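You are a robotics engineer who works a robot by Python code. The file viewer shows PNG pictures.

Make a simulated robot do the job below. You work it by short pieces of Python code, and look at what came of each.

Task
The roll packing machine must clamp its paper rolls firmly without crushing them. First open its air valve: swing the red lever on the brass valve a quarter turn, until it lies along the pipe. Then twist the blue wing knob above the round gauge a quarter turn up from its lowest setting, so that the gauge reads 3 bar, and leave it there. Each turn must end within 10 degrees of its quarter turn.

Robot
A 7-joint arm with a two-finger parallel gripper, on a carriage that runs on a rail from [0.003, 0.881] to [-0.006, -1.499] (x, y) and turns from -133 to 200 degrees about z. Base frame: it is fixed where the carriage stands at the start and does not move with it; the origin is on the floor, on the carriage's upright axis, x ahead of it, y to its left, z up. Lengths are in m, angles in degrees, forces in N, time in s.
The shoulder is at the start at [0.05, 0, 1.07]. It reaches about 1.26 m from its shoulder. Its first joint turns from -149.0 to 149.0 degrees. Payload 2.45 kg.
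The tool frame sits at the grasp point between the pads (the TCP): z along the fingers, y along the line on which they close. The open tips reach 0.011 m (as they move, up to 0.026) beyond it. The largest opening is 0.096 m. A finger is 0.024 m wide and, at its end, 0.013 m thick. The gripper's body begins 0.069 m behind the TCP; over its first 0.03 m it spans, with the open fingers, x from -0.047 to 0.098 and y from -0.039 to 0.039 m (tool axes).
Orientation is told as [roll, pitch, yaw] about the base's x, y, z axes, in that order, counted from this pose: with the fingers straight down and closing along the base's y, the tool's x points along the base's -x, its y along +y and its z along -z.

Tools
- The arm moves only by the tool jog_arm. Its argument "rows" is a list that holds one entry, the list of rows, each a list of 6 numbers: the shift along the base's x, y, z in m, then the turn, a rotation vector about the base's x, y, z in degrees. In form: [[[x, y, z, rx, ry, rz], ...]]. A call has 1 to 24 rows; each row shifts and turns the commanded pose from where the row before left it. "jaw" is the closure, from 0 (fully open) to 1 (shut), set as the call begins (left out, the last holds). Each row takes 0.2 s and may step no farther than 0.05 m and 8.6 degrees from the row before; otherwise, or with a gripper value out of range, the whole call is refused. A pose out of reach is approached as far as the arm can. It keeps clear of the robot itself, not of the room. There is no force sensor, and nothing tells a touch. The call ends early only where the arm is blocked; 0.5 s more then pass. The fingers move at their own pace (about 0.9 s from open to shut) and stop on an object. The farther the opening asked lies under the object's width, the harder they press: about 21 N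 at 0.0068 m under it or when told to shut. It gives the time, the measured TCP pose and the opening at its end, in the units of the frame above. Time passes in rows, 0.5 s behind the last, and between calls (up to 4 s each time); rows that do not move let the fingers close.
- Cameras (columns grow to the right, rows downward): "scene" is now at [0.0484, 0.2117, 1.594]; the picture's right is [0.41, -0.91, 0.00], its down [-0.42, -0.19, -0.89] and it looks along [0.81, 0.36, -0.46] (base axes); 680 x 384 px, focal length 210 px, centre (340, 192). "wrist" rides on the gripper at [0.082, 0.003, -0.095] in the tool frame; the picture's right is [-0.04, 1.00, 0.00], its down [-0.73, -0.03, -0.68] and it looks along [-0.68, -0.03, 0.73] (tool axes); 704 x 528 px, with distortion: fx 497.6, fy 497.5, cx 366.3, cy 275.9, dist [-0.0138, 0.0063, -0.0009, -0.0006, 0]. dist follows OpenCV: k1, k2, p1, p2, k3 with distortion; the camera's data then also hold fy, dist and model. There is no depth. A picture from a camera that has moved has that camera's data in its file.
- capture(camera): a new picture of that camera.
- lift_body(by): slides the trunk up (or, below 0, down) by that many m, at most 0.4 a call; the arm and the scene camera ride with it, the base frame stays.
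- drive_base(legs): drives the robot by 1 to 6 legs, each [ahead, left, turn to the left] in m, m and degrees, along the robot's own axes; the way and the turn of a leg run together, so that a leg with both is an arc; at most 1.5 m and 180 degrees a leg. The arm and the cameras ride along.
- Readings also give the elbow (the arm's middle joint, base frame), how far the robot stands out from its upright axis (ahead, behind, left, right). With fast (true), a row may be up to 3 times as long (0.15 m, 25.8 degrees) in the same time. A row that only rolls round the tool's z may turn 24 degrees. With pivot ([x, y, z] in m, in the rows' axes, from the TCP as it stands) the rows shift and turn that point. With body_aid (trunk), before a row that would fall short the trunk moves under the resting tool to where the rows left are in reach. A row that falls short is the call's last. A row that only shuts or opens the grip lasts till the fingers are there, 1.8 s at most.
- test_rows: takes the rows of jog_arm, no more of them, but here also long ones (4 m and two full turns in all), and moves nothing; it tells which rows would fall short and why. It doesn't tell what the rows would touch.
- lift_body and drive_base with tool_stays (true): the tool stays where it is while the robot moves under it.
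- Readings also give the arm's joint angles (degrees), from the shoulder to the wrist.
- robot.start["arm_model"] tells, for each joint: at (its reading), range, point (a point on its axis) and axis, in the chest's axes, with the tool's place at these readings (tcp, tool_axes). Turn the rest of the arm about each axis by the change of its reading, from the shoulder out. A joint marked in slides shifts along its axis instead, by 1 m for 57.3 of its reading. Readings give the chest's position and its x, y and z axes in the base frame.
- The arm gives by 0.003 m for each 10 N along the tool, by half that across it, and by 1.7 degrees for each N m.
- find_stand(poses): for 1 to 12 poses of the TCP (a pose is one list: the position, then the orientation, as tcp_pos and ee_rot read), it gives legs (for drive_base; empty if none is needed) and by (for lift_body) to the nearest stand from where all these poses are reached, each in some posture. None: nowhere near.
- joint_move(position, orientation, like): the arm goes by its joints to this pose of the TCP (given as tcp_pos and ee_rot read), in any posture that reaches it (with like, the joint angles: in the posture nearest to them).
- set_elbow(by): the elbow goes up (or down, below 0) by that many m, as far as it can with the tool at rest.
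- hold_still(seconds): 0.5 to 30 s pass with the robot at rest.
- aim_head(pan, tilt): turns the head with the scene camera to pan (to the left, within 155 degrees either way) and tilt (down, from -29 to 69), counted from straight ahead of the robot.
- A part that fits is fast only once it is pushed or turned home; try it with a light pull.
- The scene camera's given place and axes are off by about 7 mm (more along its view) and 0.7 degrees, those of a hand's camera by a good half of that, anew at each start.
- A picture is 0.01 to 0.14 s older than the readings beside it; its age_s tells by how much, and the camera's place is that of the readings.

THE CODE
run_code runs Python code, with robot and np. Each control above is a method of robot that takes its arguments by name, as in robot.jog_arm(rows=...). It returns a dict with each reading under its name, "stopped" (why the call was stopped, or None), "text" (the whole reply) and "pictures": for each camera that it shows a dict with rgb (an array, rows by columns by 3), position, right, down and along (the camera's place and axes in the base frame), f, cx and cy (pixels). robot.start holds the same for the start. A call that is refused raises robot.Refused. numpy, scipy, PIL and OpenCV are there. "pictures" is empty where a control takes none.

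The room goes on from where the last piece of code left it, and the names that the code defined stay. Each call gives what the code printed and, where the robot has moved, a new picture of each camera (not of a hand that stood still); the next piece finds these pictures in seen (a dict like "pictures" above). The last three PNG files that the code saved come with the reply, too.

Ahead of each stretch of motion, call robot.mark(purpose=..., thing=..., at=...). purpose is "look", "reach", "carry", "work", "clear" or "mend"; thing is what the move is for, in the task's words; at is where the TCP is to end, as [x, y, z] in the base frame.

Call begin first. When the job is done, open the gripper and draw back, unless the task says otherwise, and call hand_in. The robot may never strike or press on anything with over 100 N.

Request:
begin()

```text
The code runs in /workdir/runs/start0.
clock: 0.0
tcp_pos: [0.4209, 0.8105, 1.2039]
ee_rot: [-0.1, -0.1, 0.0]
grip_width: 0.096
joint angles: [-65.4, 111.5, 15.1, 13.4, 0.0, -111.5, 65.4]
elbow: [0.3823, 0.7258, 1.3842]
trunk travel left (down, up): [-0.575, 0.135]
robot x, y, heading: [0.0019, -0.0, -0.1]
stands out: [0.47, 0.219, 1.091, 1.71]
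chest position: [0.0005, 0.0008, 1.0695]
chest axes: [[1.0, 0.0, 0.0], [0.0, 1.0, 0.0], [0.0, 0.0, 1.0]]
head pan, tilt: [24.0, 27.1]
at 0 s; pictures: scene, wrist
```

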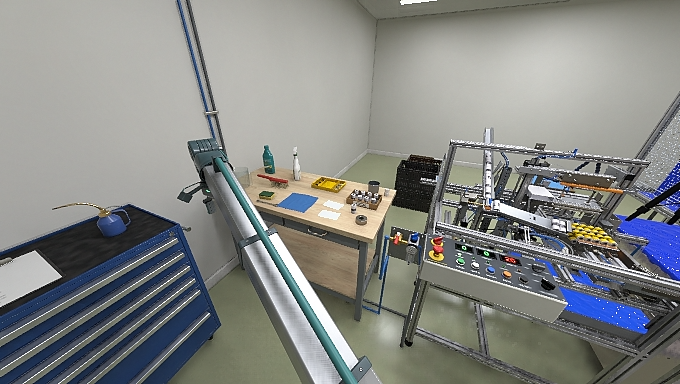

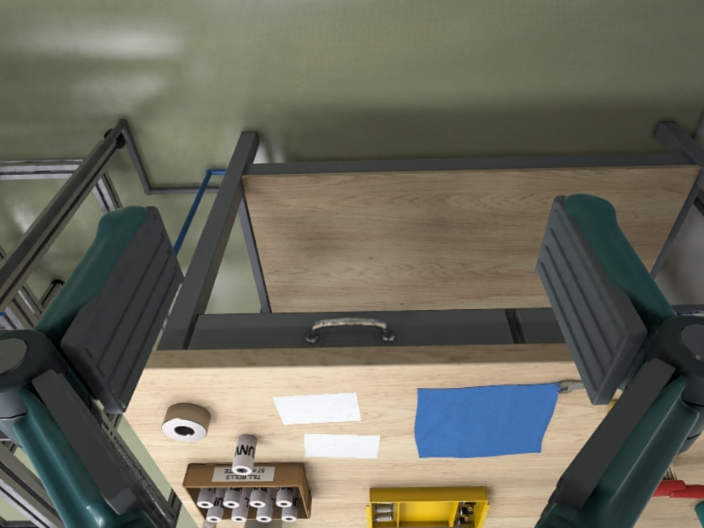

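```python
from PIL import Image
import cv2, json
s=robot.start
for k,v in s.items():
    if k not in('pictures','text'): print(k,v)
for c,p in s['pictures'].items():
    print(c,{k:v for k,v in p.items() if k!='rgb'})
def crop(p,box,k,name):
    im=Image.fromarray(p['rgb']).crop(box); im=im.resize((im.width*k,im.height*k),Image.BICUBIC); im.save(name)
crop(s['pictures']['scene'],(370,205,460,285),10,'a.png')
crop(s['pictures']['scene'],(220,100,680,384),3,'b.png')
```

```text
stopped None
clock 0.0
tcp_pos [0.4209, 0.8105, 1.2039]
ee_rot [-0.1, -0.1, 0.0]
grip_width 0.096
joint angles [-65.4, 111.5, 15.1, 13.4, 0.0, -111.5, 65.4]
elbow [0.3823, 0.7258, 1.3842]
trunk travel left (down, up) [-0.575, 0.135]
robot x, y, heading [0.0019, -0.0, -0.1]
stands out [0.47, 0.219, 1.091, 1.71]
chest position [0.0005, 0.0008, 1.0695]
chest axes [[1.0, 0.0, 0.0], [0.0, 1.0, 0.0], [0.0, 0.0, 1.0]]
head pan, tilt [24.0, 27.1]
arm_model {'at': [-65.39, 111.51, 15.13, 13.41, -0.01, -111.51, 65.36], 'range': [[-147.0, 147.0], [38.0, 138.0], [0.0, 17.0], [0.0, 17.0], [-164.0, 164.0], [-115.0, 115.0], [-172.0, 172.0]], 'point': [[0.05, 0.0, -0.13], [0.05, 0.0, 0.0], [0.284, 0.5109, 0.2215], [0.3825, 0.7258, 0.3146], [0.3825, 0.7258, 0.3146], [0.4212, 0.8104, 0.3513], [0.4212, 0.8104, 0.2863]], 'axis': [[0.0, 0.0, -1.0], [0.9092, -0.4165, 0.0], [0.3874, 0.8458, 0.3667], [0.3874, 0.8458, 0.3667], [0.3874, 0.8458, 0.3667], [0.9091, -0.4165, 0.0002], [0.0002, -0.0001, -1.0]], 'slides': [False, False, True, True, False, False, False], 'tcp': [0.4212, 0.8103, 0.1347], 'tool_axes': [[-1.0, -0.0004, -0.0002], [-0.0004, 1.0, -0.0001], [0.0002, -0.0001, -1.0]]}
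scene {'position': array([0.0484, 0.2117, 1.594 ]), 'right': array([ 0.4075, -0.9132,  0.    ]), 'down': array([-0.4163, -0.1858, -0.89  ]), 'along': array([ 0.8128,  0.3627, -0.4559]), 'f': 210.5, 'cx': 340.0, 'cy': 192.0, 'age_s': 0.021}
wrist {'position': array([0.3384, 0.8146, 1.2998]), 'right': array([ 4.010e-02,  9.992e-01, -4.000e-04]), 'down': array([ 0.7341, -0.0292,  0.6785]), 'along': array([ 0.678 , -0.0274, -0.7346]), 'f': 497.6, 'cx': 366.3, 'cy': 275.9, 'fy': 497.5, 'dist': array([-0.0138,  0.0063, -0.0009, -0.0006,  0.    ]), 'model': 'radial', 'age_s': 0.024}
at 0 s; pictures: a.png, b.png
```

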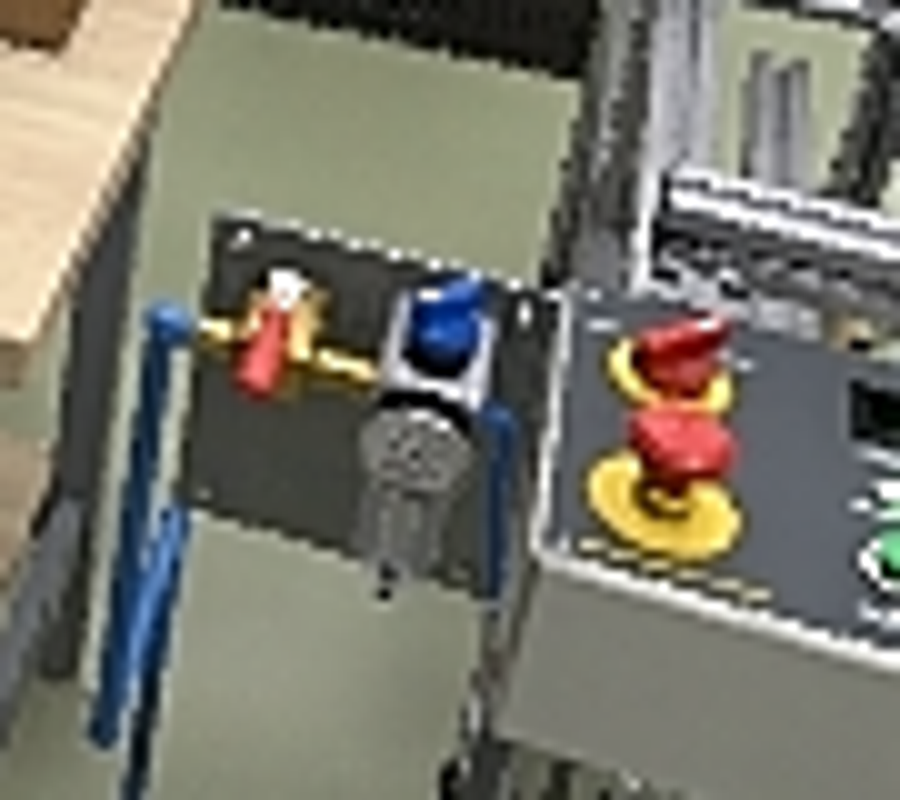

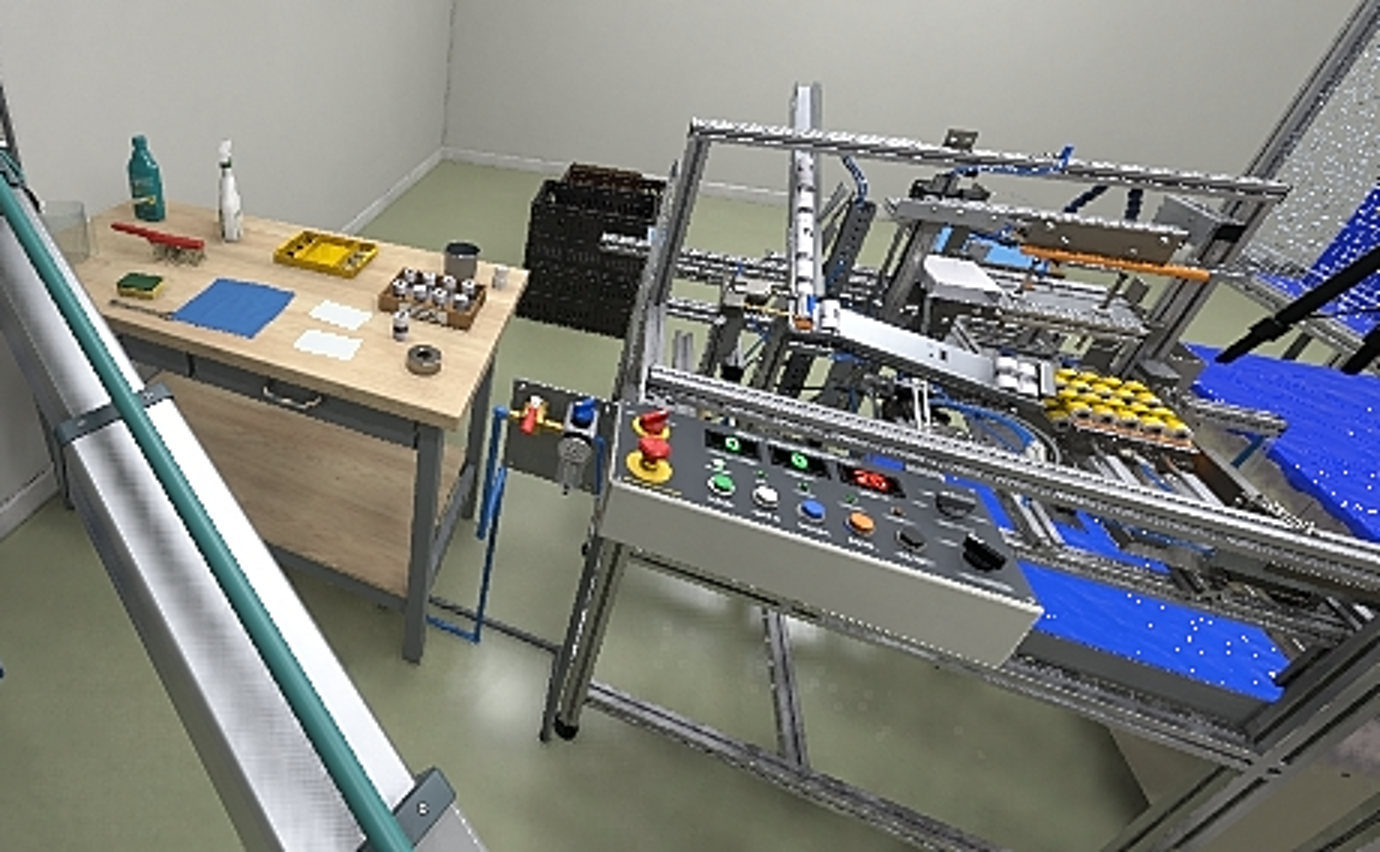

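```python
np.set_printoptions(precision=4,suppress=True)
def ray(p,u,v):
    if 'dist' in p:
        K=np.array([[p['f'],0,p['cx']],[0,p['fy'],p['cy']],[0,0,1.]])
        x,y=cv2.undistortPoints(np.array([[[u,v]]],float),K,np.array(p['dist'],float))[0,0]
    else: x,y=(u-p['cx'])/p['f'],(v-p['cy'])/p['f']
    d=x*np.array(p['right'])+y*np.array(p['down'])+np.array(p['along'])
    return np.array(p['position']),d/np.linalg.norm(d)
def onz(p,u,v,z):
    o,d=ray(p,u,v); return o+d*(z-o[2])/d[2]
def onx(p,u,v,x):
    o,d=ray(p,u,v); return o+d*(x-o[0])/d[0]
def tri(obs):
    A=np.zeros((3,3));b=np.zeros(3);R=[]
    for p,u,v in obs:
        o,d=ray(p,u,v);M=np.eye(3)-np.outer(d,d);A+=M;b+=M@o;R.append((o,M))
    X=np.linalg.solve(A,b);return X,np.array([np.linalg.norm(M@(X-o)) for o,M in R])
def proj(p,X):
    X=np.atleast_2d(X)-np.array(p['position'])
    c=np.stack([X@np.array(p['right']),X@np.array(p['down']),X@np.array(p['along'])],1)
    K=np.array([[p['f'],0,p['cx']],[0,p.get('fy',p['f']),p['cy']],[0,0,1.]])
    return cv2.projectPoints(c,np.zeros(3),np.zeros(3),K,np.array(p.get('dist',np.zeros(5)),float))[0][:,0]
S0=s['pictures']['scene'];W0=s['pictures']['wrist']
print('bench foot',onz(S0,357,320,0),onz(W0,250,133,0))
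print('machine foot',onz(S0,408,344,0),onz(W0,115,140,0))
print('bench corner',tri([(S0,372.5,238.5),(W0,146,367)]))
print('tape',tri([(S0,361,218),(W0,185,430)]))
print('pipe floor',onz(S0,379,313,0.02),onz(W0,210,172,0.02))
for n,uv in dict(stem=(398.5,233.5),tip=(396,243),knob=(414.5,235),gauge=(411.5,250),elbow=(386.5,237),estop=(438,249),pTL=(391.5,226.5),pTR=(426,234),panelFL=(423.5,260)).items():
    print(n,[onx(S0,*uv,x) for x in (0.8,0.9,1.0)])
crop(W0,(0,80,300,400),3,'a.png')
```

```text
bench foot [0.9957 0.493  0.    ] [0.9784 0.4612 0.    ]
machine foot [0.9826 0.1153 0.    ] [0.9838 0.0726 0.    ]
bench corner (array([0.9864, 0.4283, 0.8079]), array([0.004, 0.004]))
tape (array([1.0149, 0.5115, 0.9072]), array([0.0041, 0.0041]))
pipe floor [1.1043 0.3528 0.02  ] [1.0862 0.3247 0.02  ]
stem [array([0.8   , 0.2761, 1.0317]), array([0.9   , 0.2846, 0.9569]), array([1.    , 0.2932, 0.8821])]
tip [array([0.8   , 0.2802, 0.9787]), array([0.9   , 0.2893, 0.8969]), array([1.    , 0.2984, 0.815 ])]
knob [array([0.8   , 0.213 , 1.0443]), array([0.9   , 0.2132, 0.9712]), array([1.    , 0.2134, 0.8981])]
gauge [array([0.8   , 0.2129, 0.964 ]), array([0.9   , 0.213 , 0.8802]), array([1.    , 0.2132, 0.7964])]
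elbow [array([0.8   , 0.3237, 0.9972]), array([0.9   , 0.3386, 0.9178]), array([1.    , 0.3535, 0.8384])]
estop [array([0.8   , 0.1165, 1.0053]), array([0.9   , 0.1038, 0.927 ]), array([1.    , 0.0911, 0.8487])]
pTL [array([0.8   , 0.3086, 1.0583]), array([0.9   , 0.3215, 0.987 ]), array([1.    , 0.3344, 0.9157])]
pTR [array([0.8   , 0.1719, 1.0627]), array([0.9   , 0.1666, 0.9921]), array([1.    , 0.1613, 0.9214])]
panelFL [array([0.8   , 0.1584, 0.9288]), array([0.9   , 0.1513, 0.8403]), array([1.    , 0.1442, 0.7518])]
at 0 s; pictures: a.png
```

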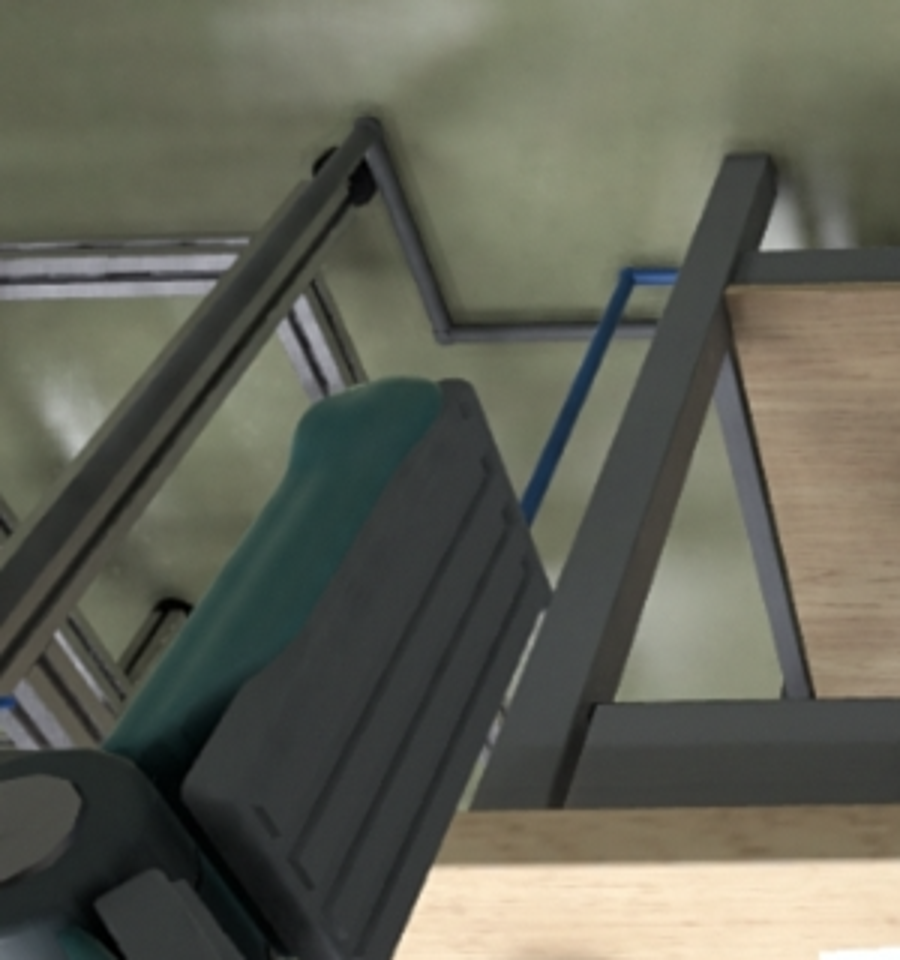

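```python
from scipy.spatial.transform import Rotation as Rot
R0=np.diag([-1.,1,-1])
def Rof(e): return Rot.from_euler('xyz',e,degrees=True)
last=s
def mkrows(dp,rv=(0,0,0),vmax=0.045,wmax=7.5,nmin=2):
    dp=np.array(dp,float);rv=np.array(rv,float)
    for n in range(nmin,25):
        w=np.minimum(1,np.minimum(np.arange(n)+0.7,n-np.arange(n)-0.3)/2.2);w/=w.sum()
        if w.max()*np.linalg.norm(dp)<=vmax and w.max()*np.linalg.norm(rv)<=wmax: break
    return [list(np.r_[dp*k,rv*k]) for k in w]
def show(r):
    print({k:r[k] for k in ('stopped','clock','tcp_pos','ee_rot','grip_width','joint angles','chest position') if k in r})
def torows(pos,e,**k):
    rv=(Rof(e)*Rof(last['ee_rot']).inv()).as_rotvec(degrees=True)
    return mkrows(np.array(pos)-np.array(last['tcp_pos']),rv,**k)
def go(pos,e=(0,0,0),jaw=None,**k):
    global last
    rows=torows(pos,e,**k)
    kw={} if jaw is None else dict(jaw=jaw)
    last=robot.jog_arm(rows=[rows],**kw);show(last);return last
tgt=[0.68,0.38,1.16]
print(robot.test_rows(rows=[torows(tgt,(0,0,0))])['text'])
robot.mark(purpose='reach',thing='red lever on the brass valve',at=tgt)
r=go(tgt)
print(r['pictures'].keys())
```

```text
every row is in reach
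{'stopped': None, 'clock': 3.5, 'tcp_pos': [0.6818, 0.3806, 1.1592], 'ee_rot': [-0.1, -0.1, 0.0], 'grip_width': 0.096, 'joint angles': [-31.1, 112.6, 10.4, 8.9, 0.0, -112.6, 31.1], 'chest position': [0.0005, 0.0008, 1.0695]}
dict_keys([])
at 4 s; pictures: scene, wrist
```

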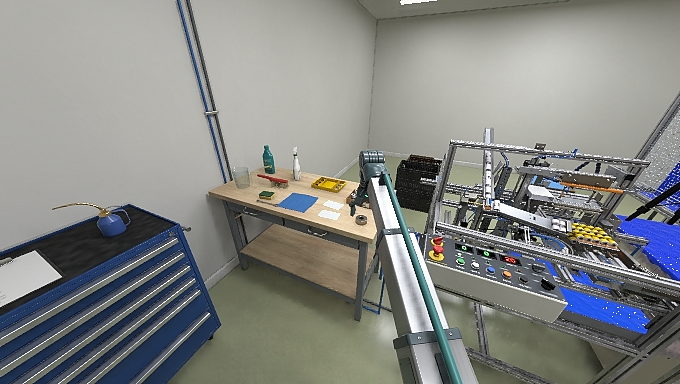

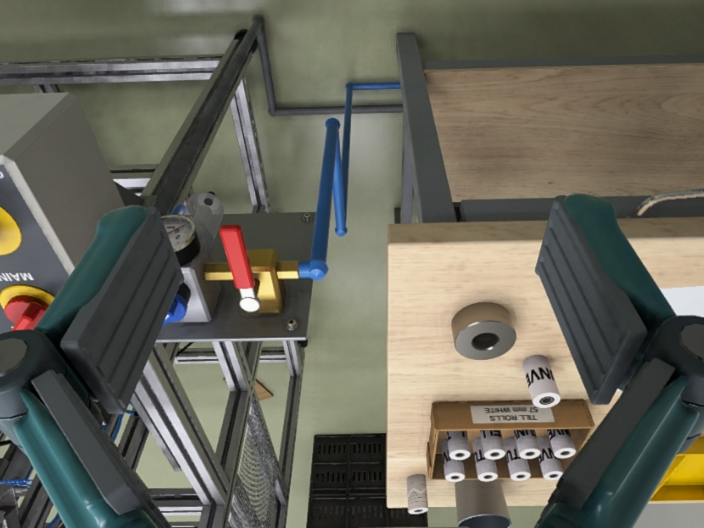

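```python
W1=seen['wrist'];S1=seen['scene']
print({k:v for k,v in W1.items() if k!='rgb'})
def cropr(p,box,k,name):
    im=Image.fromarray(p['rgb']).crop(box); im=im.resize((im.width*k,im.height*k),Image.BICUBIC).rotate(180); im.save(name)
crop(W1,(140,170,350,360),5,'a.png')
print('stem',tri([(S0,398.2,233.3),(W1,250,304.5)]))
print('tip',tri([(S0,395.3,243),(W1,230,227)]))
print('elbow',tri([(S0,386.2,236.5),(W1,317,269)]))
print('screw',tri([(S0,393.8,228.2),(W1,292,325)]))
print('tape',tri([(W0,185,430),(W1,485,341)]))
print('pipe',tri([(W0,209,172),(W1,349,87)]))
print('pipe2',tri([(W0,148,192),(W1,273,112)]))
```

```text
{'position': array([0.5979, 0.3848, 1.2561]), 'right': array([ 0.041 ,  0.9991, -0.0012]), 'down': array([ 0.734 , -0.0293,  0.6784]), 'along': array([ 0.6778, -0.0287, -0.7346]), 'f': 497.6, 'cx': 366.3, 'cy': 275.9, 'fy': 497.5, 'dist': array([-0.0138,  0.0063, -0.0009, -0.0006,  0.    ]), 'model': 'radial', 'age_s': 0.027}
stem (array([0.8748, 0.2825, 0.9806]), array([0.0035, 0.0035]))
tip (array([0.8025, 0.2822, 0.9777]), array([0.0019, 0.0019]))
elbow (array([0.8705, 0.3339, 0.9468]), array([0.003, 0.003]))
screw (array([0.9071, 0.31  , 0.977 ]), array([0.0014, 0.0014]))
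tape (array([1.0382, 0.5004, 0.8909]), array([0.0019, 0.0019]))
pipe (array([1.0954, 0.318 , 0.0082]), array([0.0024, 0.0024]))
pipe2 (array([1.151, 0.117, 0.016]), array([0.0012, 0.0012]))
at 4 s; pictures: a.png
```

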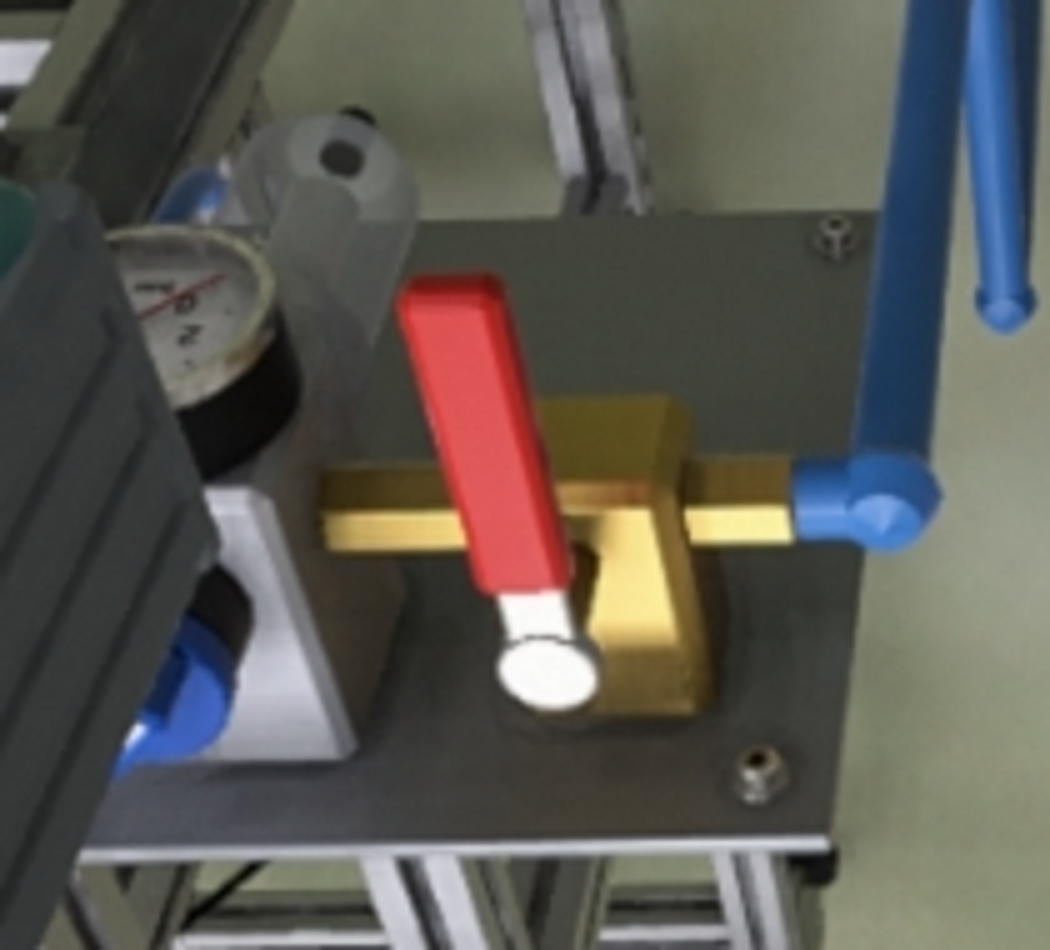

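```python
tgt=[0.785,0.275,1.075]
robot.mark(purpose='reach',thing='red lever on the brass valve',at=tgt)
r=go(tgt,vmax=0.035)
```

```text
{'stopped': None, 'clock': 5.5, 'tcp_pos': [0.7828, 0.2764, 1.0767], 'ee_rot': [0.1, 0.2, 0.1], 'grip_width': 0.096, 'joint angles': [-20.6, 105.9, 10.9, 9.5, 0.2, -106.0, 20.6], 'chest position': [0.0005, 0.0008, 1.0695]}
at 5 s; pictures: scene, wrist
```

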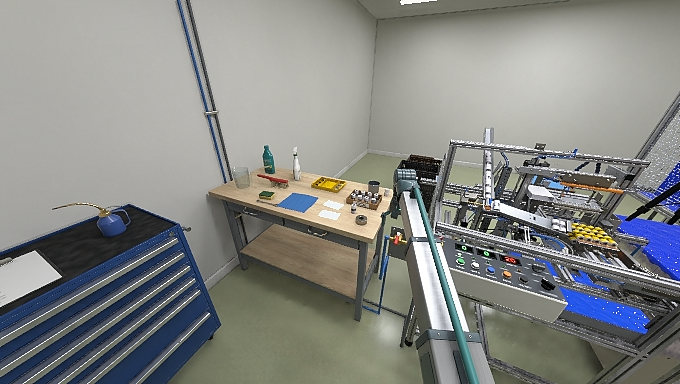

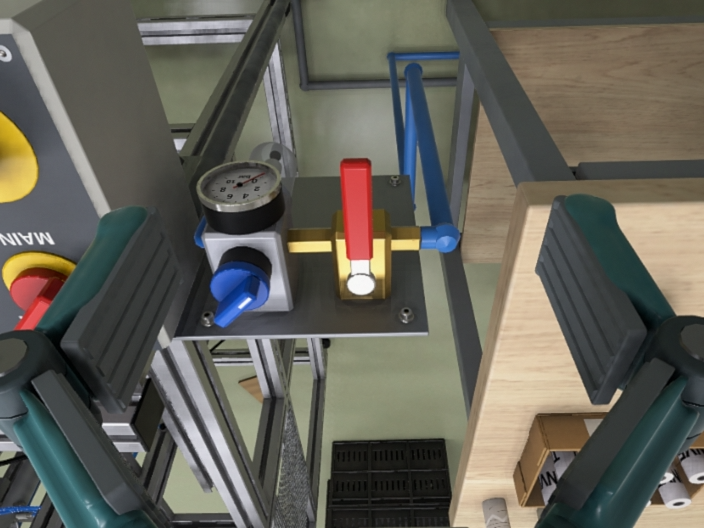

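```python
W2=seen['wrist'];S2=seen['scene']
print({k:v for k,v in W2.items() if k!='rgb'})
crop(W2,(320,145,470,345),6,'a.png')
crop(W2,(180,145,310,345),6,'b.png')
cropr(W2,(190,150,290,240),10,'c.png')
```

```text
{'position': array([0.7015, 0.2799, 1.1715]), 'right': array([0.0392, 0.9992, 0.0003]), 'down': array([ 0.7352, -0.029 ,  0.6772]), 'along': array([ 0.6767, -0.0264, -0.7358]), 'f': 497.6, 'cx': 366.3, 'cy': 275.9, 'fy': 497.5, 'dist': array([-0.0138,  0.0063, -0.0009, -0.0006,  0.    ]), 'model': 'radial', 'age_s': 0.045}
at 5 s; pictures: a.png, b.png, c.png
```

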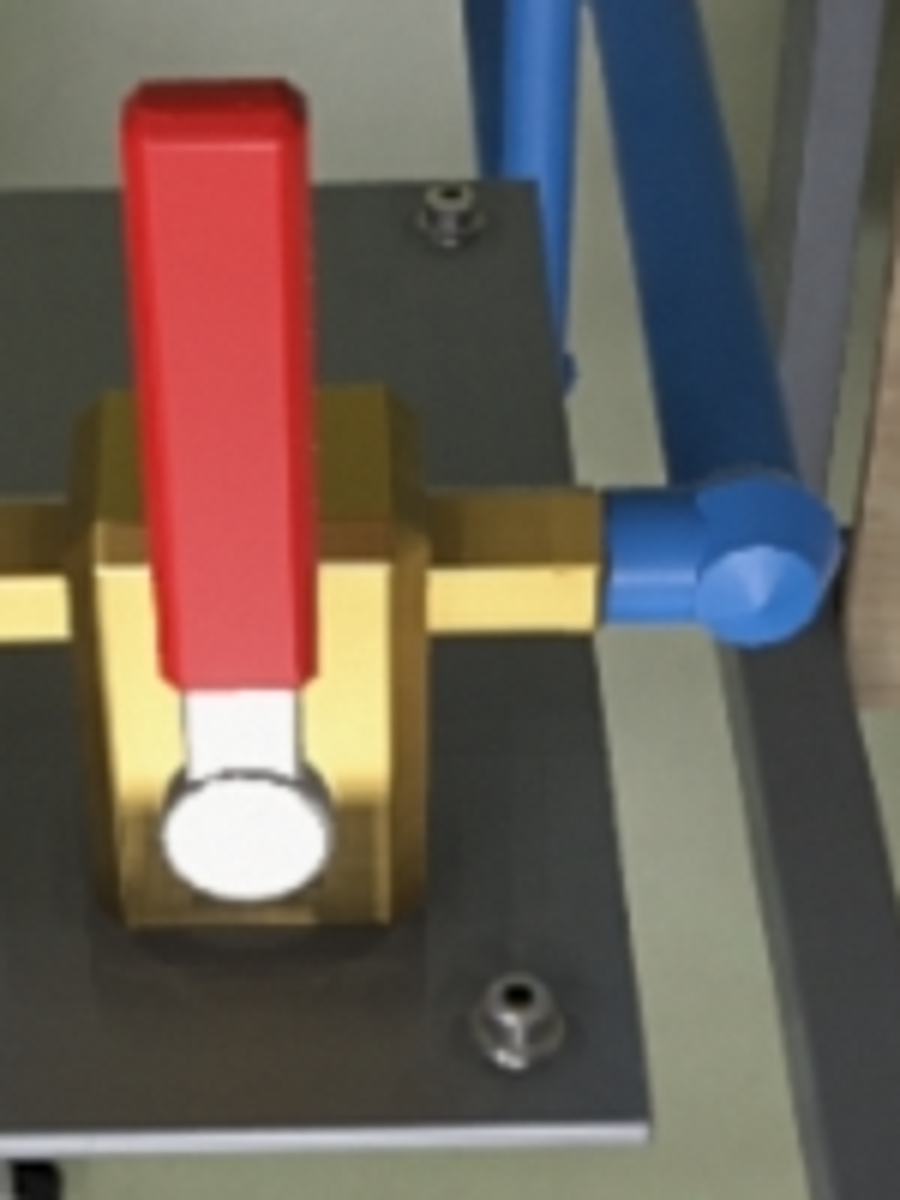

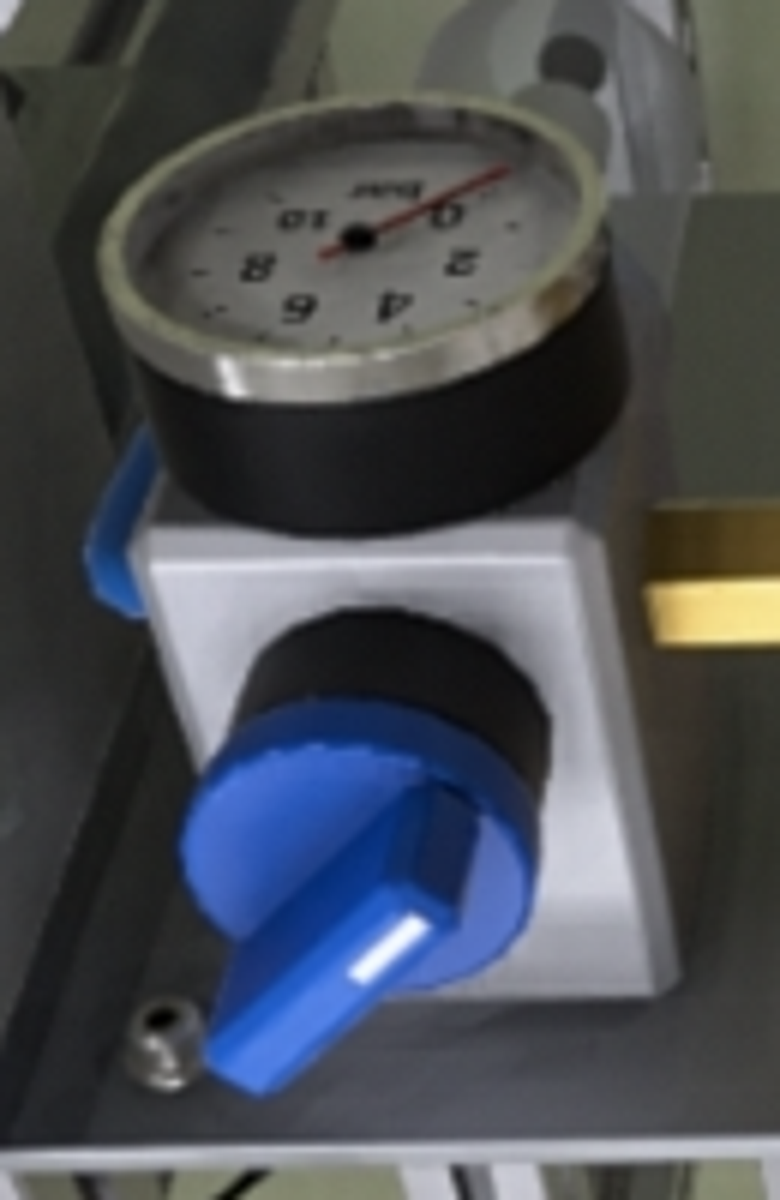

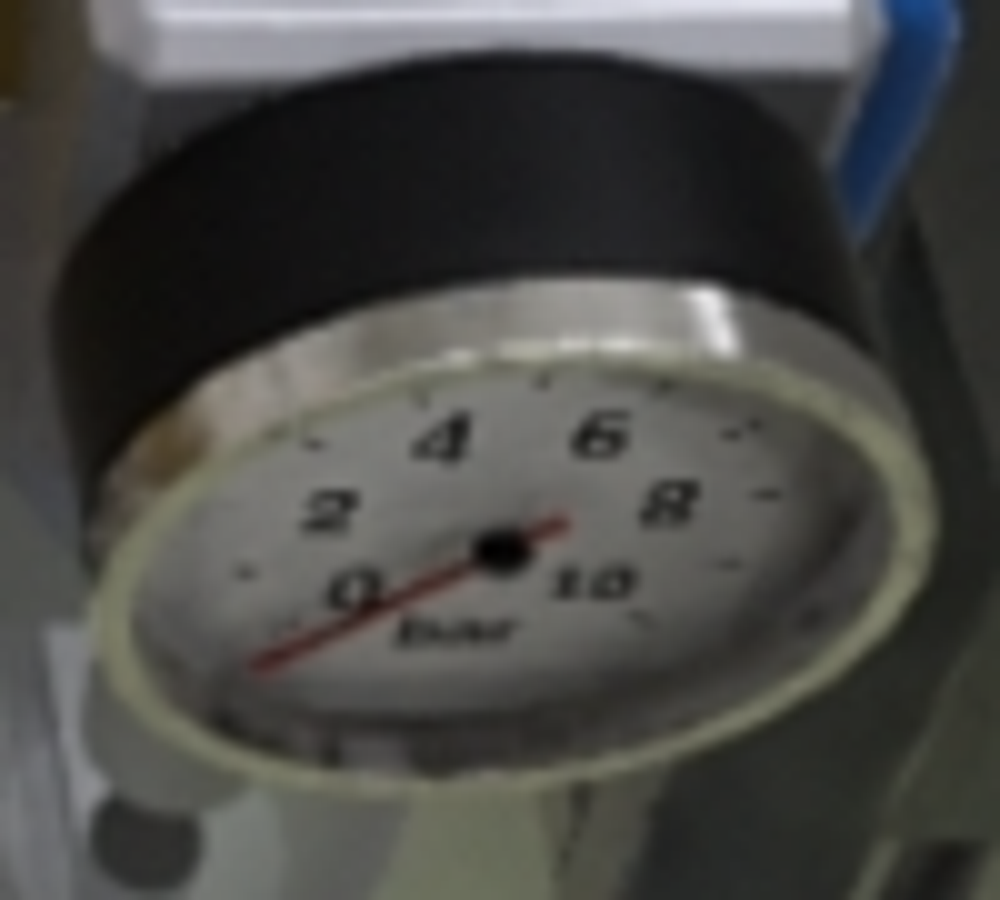

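```python
def c1(x,y): return (W1,140+x/5-0.5,170+y/5-0.5)
def ca(x,y): return (W2,320+x/6-0.5,145+y/6-0.5)
def cb(x,y): return (W2,180+x/6-0.5,145+y/6-0.5)
P={}
for n,o in dict(stem=[c1(548,674),ca(246,840)],screw=[c1(760,760),ca(517,995)],screw2=[c1(836,222),ca(450,194)],elbow=[c1(884,512),ca(757,595)],
  plateTL=[c1(829,845),ca(648,1132)],tiptop=[c1(452,312),ca(212,145)],redroot=[c1(523,592),ca(240,688)],
  regback=[c1(345,757),cb(660,992)],regfront=[c1(245,508),cb(565,558)],brassback=[c1(698,712),ca(388,922)],brassfront=[c1(655,508),ca(390,563)],needle=[c1(224,277),cb(512,168)],hex=[c1(793,543),ca(597,630)],hexR=[c1(330,550),cb(657,645)]).items():
    P[n]=tri(o);print(n,*P[n])
for z in(0.98,0.99,1.0,1.01):
    print(z,'wing front',onz(*cb(425,903),z),'back',onz(*cb(232,1078),z),'disc',onz(*cb(358,865),z),onz(*cb(182,850),z),onz(*cb(535,880),z))
```

```text
stem [0.9105 0.2681 0.9509] [0.0007 0.0007]
screw [0.954  0.2974 0.9328] [0.0005 0.0005]
screw2 [0.9546 0.2967 0.7555] [0.0012 0.0012]
elbow [0.9125 0.3247 0.91  ] [0.0017 0.0017]
plateTL [0.9605 0.3114 0.9489] [0.0002 0.0002]
tiptop [0.8317 0.2687 0.9485] [0.0006 0.0006]
redroot [0.8888 0.2685 0.9524] [0.0007 0.0007]
regback [0.9521 0.2163 0.931 ] [0.0005 0.0005]
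regfront [0.8872 0.2156 0.9311] [0.0011 0.0011]
brassback [0.9572 0.2828 0.9169] [0.0007 0.0007]
brassfront [0.9022 0.2837 0.9168] [0.0006 0.0006]
needle [0.8643 0.2083 0.8931] [0.001 0.001]
hex [0.9162 0.3069 0.9123] [0.0007 0.0007]
hexR [0.9143 0.2191 0.9128] [0.0008 0.0008]
0.98 wing front [0.8892 0.2096 0.98  ] back [0.912  0.1865 0.98  ] disc [0.8842 0.2046 0.98  ] [0.8818 0.1893 0.98  ] [0.8867 0.2201 0.98  ]
0.99 wing front [0.8794 0.2133 0.99  ] back [0.901  0.1913 0.99  ] disc [0.8747 0.2085 0.99  ] [0.8724 0.194  0.99  ] [0.877  0.2232 0.99  ]
1.0 wing front [0.8696 0.217  1.    ] back [0.89   0.1962 1.    ] disc [0.8652 0.2125 1.    ] [0.863  0.1988 1.    ] [0.8674 0.2263 1.    ]
1.01 wing front [0.8598 0.2206 1.01  ] back [0.879  0.2011 1.01  ] disc [0.8556 0.2164 1.01  ] [0.8536 0.2035 1.01  ] [0.8577 0.2294 1.01  ]
at 5 s; pictures: none, as the robot has not moved
```

```python
def toolR(r): return Rof(r['ee_rot']).as_matrix()@R0
Rt=toolR(last);T=np.array(last['tcp_pos'])
print('cam in tool',Rt.T@(W2['position']-T))
for y in(-0.048,0.048):
    for x in(0.012,-0.012):
        print(x,y,proj(W2,T+Rt@np.array([x,y,0.011])))
a=Image.fromarray(W2['rgb']).crop((40,180,220,430)).resize((720,1000),Image.BICUBIC)
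b=Image.fromarray(W2['rgb']).crop((510,180,690,430)).resize((720,1000),Image.BICUBIC)
im=Image.new('RGB',(1440,1000));im.paste(a,(0,0));im.paste(b,(720,0));im=Image.fromarray((255*(np.array(im)/255.)**0.6).astype('uint8'));im.save('a.png')
for n,uv in dict(stem=(398.2,233.3),screw=(393.8,228.2),elbow=(386.2,236.5)).items(): print(n,proj(S0,P[n][0]),uv)
for uv in[(452,142),(440,190),(431,225),(408,344)]:
    print(uv,onx(S0,*uv,0.97),onx(S0,*uv,1.0))
crop(S0,(395,125,485,275),7,'b.png')
```

```text
cam in tool [ 0.0816  0.0038 -0.0945]
0.012 -0.048 [[174.1607 200.2221]]
-0.012 -0.048 [[199.5173 270.2219]]
0.012 0.048 [[555.901  187.3595]]
-0.012 0.048 [[537.3601 260.1833]]
stem [[402.2191 234.1325]] (398.2, 233.3)
screw [[397.2788 230.518 ]] (393.8, 228.2)
elbow [[389.6669 237.4978]] (386.2, 236.5)
(452, 142) [0.97   0.1471 1.3943] [1.     0.145  1.3878]
(440, 190) [0.97   0.1484 1.1859] [1.     0.1464 1.1726]
(431, 225) [0.97   0.1506 0.9999] [1.     0.1486 0.9806]
(408, 344) [0.97   0.1166 0.0215] [ 1.      0.1135 -0.0297]
at 5 s; pictures: a.png, b.png
```

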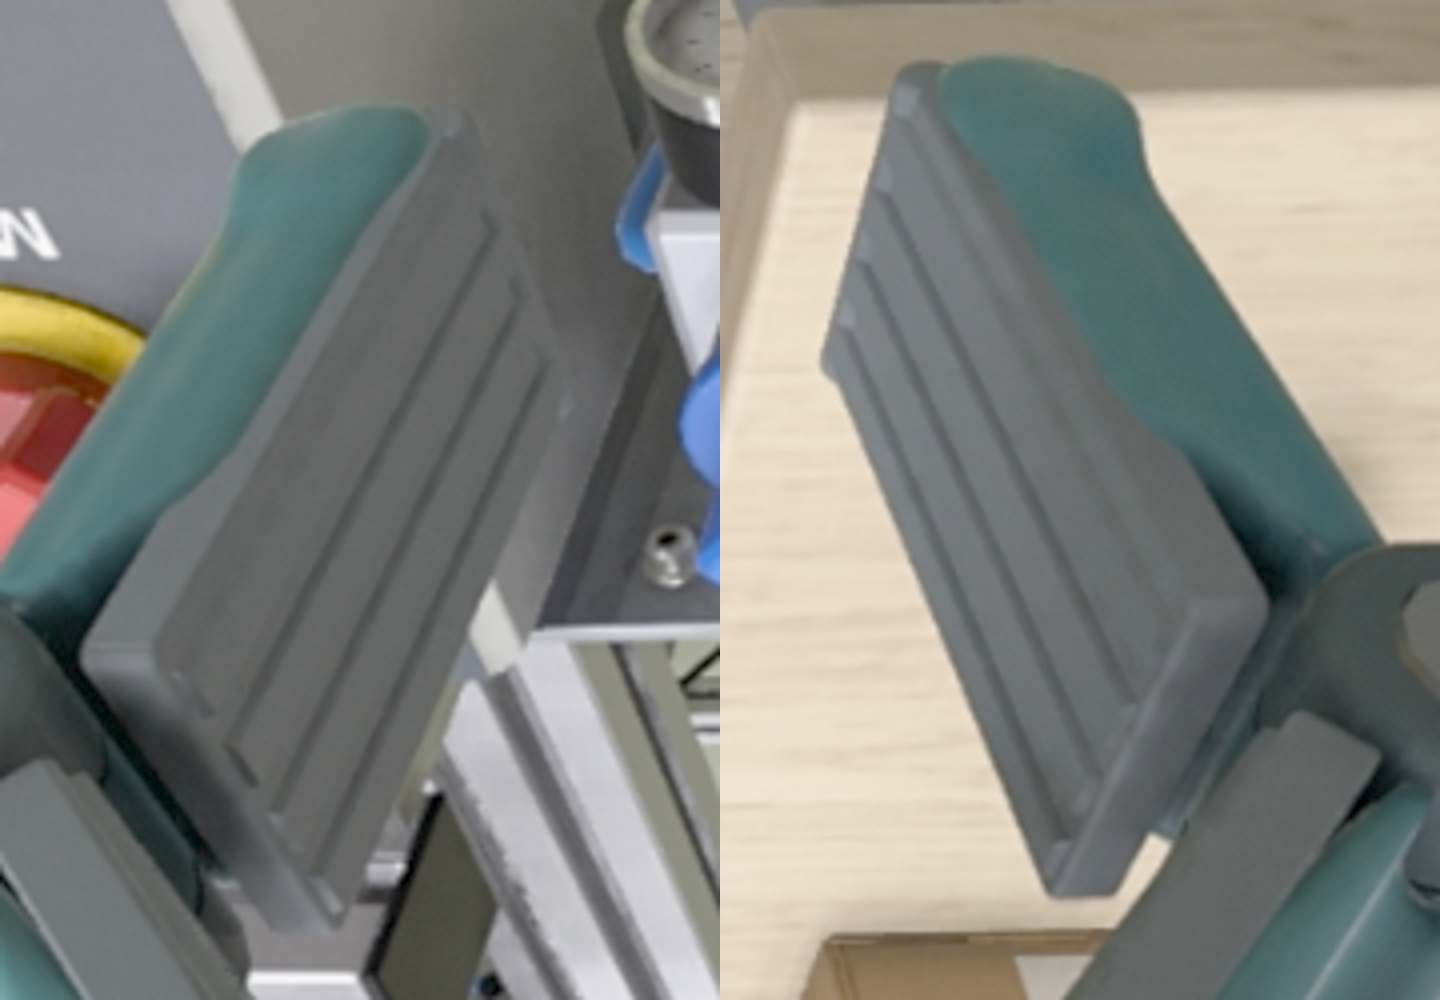

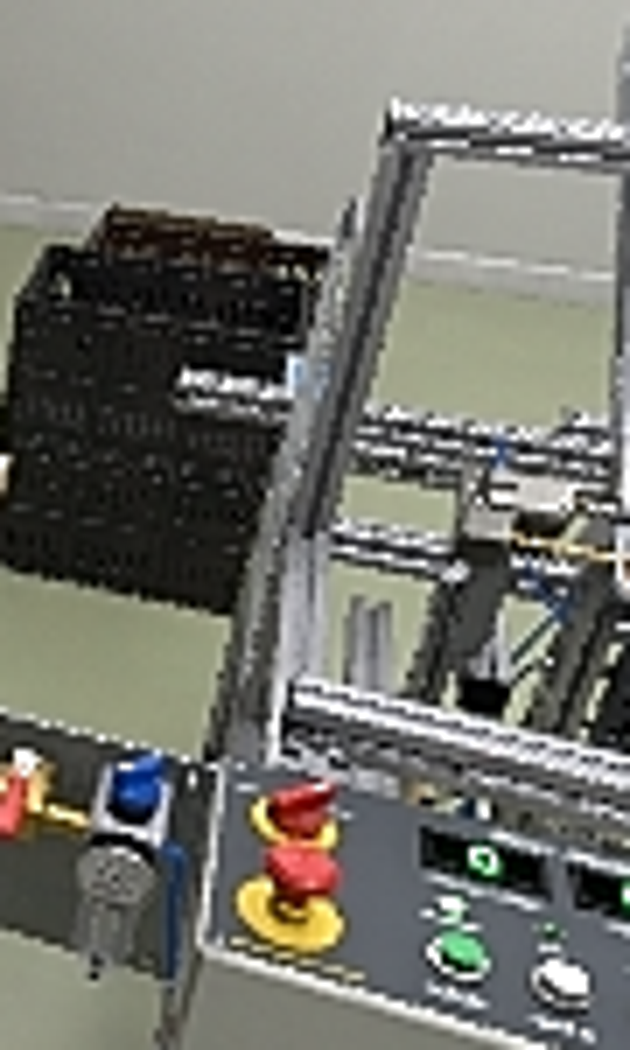

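```python
from scipy.optimize import least_squares
Cn=np.stack([W2['right'],W2['down'],W2['along']],1)
def fix(p,q):
    C=np.stack([p['right'],p['down'],p['along']],1)
    C2=C@Rot.from_rotvec(q[3:6],degrees=True).as_matrix()
    d=dict(p);d['position']=np.array(p['position'])+C@q[:3];d['right'],d['down'],d['along']=C2.T;return d
# nominal camera in tool frame
camT=dict(W2);camT['position']=np.array([0.082,0.003,-0.095]);
for k in('right','down','along'): camT[k]=Rt.T@W2[k]
fobs=np.array([(157,209.5),(183.75,280),(78.75,346),(125,410.5),(553.75,201),(535.5,270.5),(627.5,332.5),(593,402.5)])-0.5
pairs=dict(stem=[c1(548,674),ca(246,840)],screw=[c1(760,760),ca(517,995)],screw2=[c1(836,222),ca(450,194)],plateTL=[c1(829,845),ca(648,1132)],tiptop=[c1(452,312),ca(212,145)],redroot=[c1(523,592),ca(240,688)],
  regback=[c1(345,757),cb(660,992)],regfront=[c1(245,508),cb(565,558)],brassback=[c1(698,712),ca(388,922)],brassfront=[c1(655,508),ca(390,563)],needle=[c1(224,277),cb(512,168)],hex=[c1(793,543),ca(597,630)],hexR=[c1(330,550),cb(657,645)])
def res(q):
    hw,z0,z1,h=q[6:10]
    X=[(sx*hw,sy*h,z) for sy in(-1,1) for z in(z0,z1) for sx in(1,-1)]
    r=[(proj(fix(camT,q),np.array(X))-fobs).ravel()/1.5,q[:3]/0.003,q[3:6]/0.35,[(z0-0.0105)/0.001,(hw-0.0115)/0.001,(h-0.048)/0.0005]]
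    return np.concatenate(r)
f=least_squares(res,np.r_[np.zeros(6),0.012,0.011,-0.03,0.048],x_scale=[.001]*3+[.1]*3+[.001]*4);Q=f.x
print(Q,f.fun[:16]*1.5)
print('cam in tool',fix(camT,Q)['position'])
for n,o in pairs.items():
    P[n]=tri([(fix(p,Q),u,v) for p,u,v in o]);print(n,*P[n])
```

```text
[ 0.0025 -0.0005  0.0057  0.767   0.2955 -0.2173  0.0111  0.01   -0.0324
  0.0484] [-1.5891  1.0421 -2.4951 -2.1207  2.6858 -0.9396  0.6804  2.9345  2.9213
 -2.0573  3.0105 -1.8342 -2.7177  0.2007 -2.0222  1.8243]
cam in tool [ 0.0784  0.0054 -0.0905]
stem [0.9143 0.2719 0.9393] [0.0013 0.0013]
screw [0.957  0.302  0.9214] [0.0012 0.0012]
screw2 [0.9558 0.3015 0.7415] [0.0016 0.0016]
plateTL [0.9632 0.3162 0.9379] [0.001 0.001]
tiptop [0.8348 0.272  0.9373] [0.001 0.001]
redroot [0.8926 0.2721 0.9408] [0.0012 0.0012]
regback [0.9576 0.2193 0.9175] [0.0012 0.0012]
regfront [0.8926 0.2177 0.9171] [0.0015 0.0015]
brassback [0.9604 0.2872 0.9049] [0.0013 0.0013]
brassfront [0.9053 0.2878 0.905 ] [0.0012 0.0012]
needle [0.8688 0.2102 0.8787] [0.0013 0.0013]
hex [0.9188 0.3114 0.9009] [0.0012 0.0012]
hexR [0.9196 0.2217 0.8988] [0.0013 0.0013]
at 5 s; pictures: none, as the robot has not moved
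```

```python
tgt=[0.857,0.270,0.992]
robot.mark(purpose='reach',thing='red lever on the brass valve',at=tgt)
r=go(tgt,jaw=0.5,vmax=0.028)
```

```text
{'stopped': None, 'clock': 7.1, 'tcp_pos': [0.8577, 0.268, 0.9933], 'ee_rot': [0.1, 0.2, 0.0], 'grip_width': 0.0479, 'joint angles': [-18.2, 99.3, 12.2, 10.8, 0.1, -99.5, 18.3], 'chest position': [0.0005, 0.0008, 1.0695]}
at 7 s; pictures: scene, wrist
```

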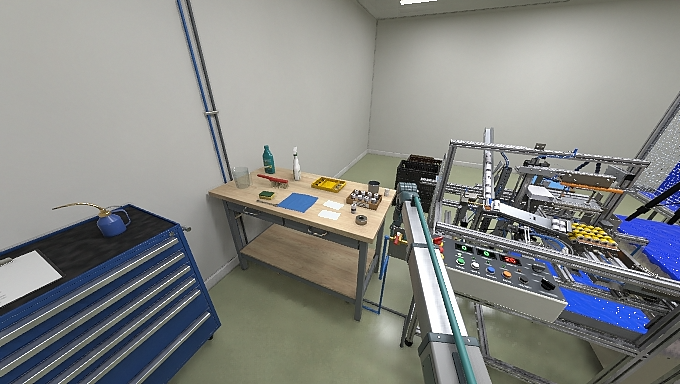

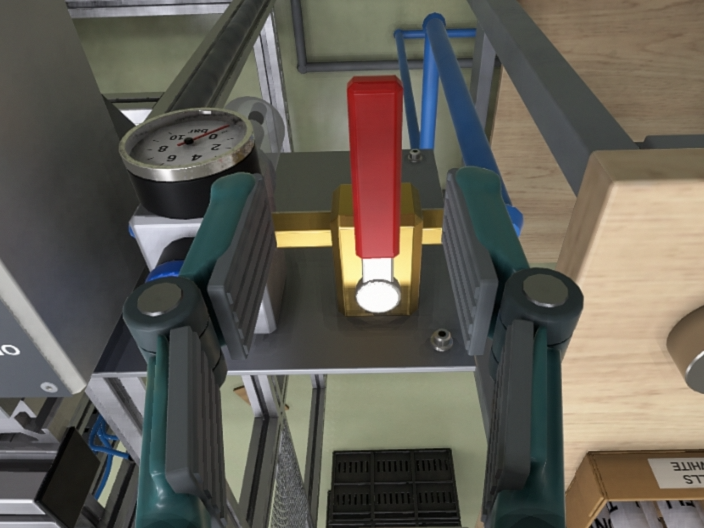

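```python
W3=seen['wrist'];L3=last
print({k:v for k,v in W3.items() if k!='rgb'})
crop(W3,(310,60,510,380),4,'a.png')
im=Image.fromarray(W3['rgb']).crop((110,90,310,400)).resize((800,1240),Image.BICUBIC);Image.fromarray((255*(np.array(im)/255.)**0.7).astype('uint8')).save('b.png')
```

```text
{'position': array([0.7745, 0.2715, 1.0882]), 'right': array([ 0.0393,  0.9992, -0.0002]), 'down': array([ 0.7364, -0.0288,  0.676 ]), 'along': array([ 0.6755, -0.0267, -0.7369]), 'f': 497.6, 'cx': 366.3, 'cy': 275.9, 'fy': 497.5, 'dist': array([-0.0138,  0.0063, -0.0009, -0.0006,  0.    ]), 'model': 'radial', 'age_s': 0.04}
at 7 s; pictures: a.png, b.png
```

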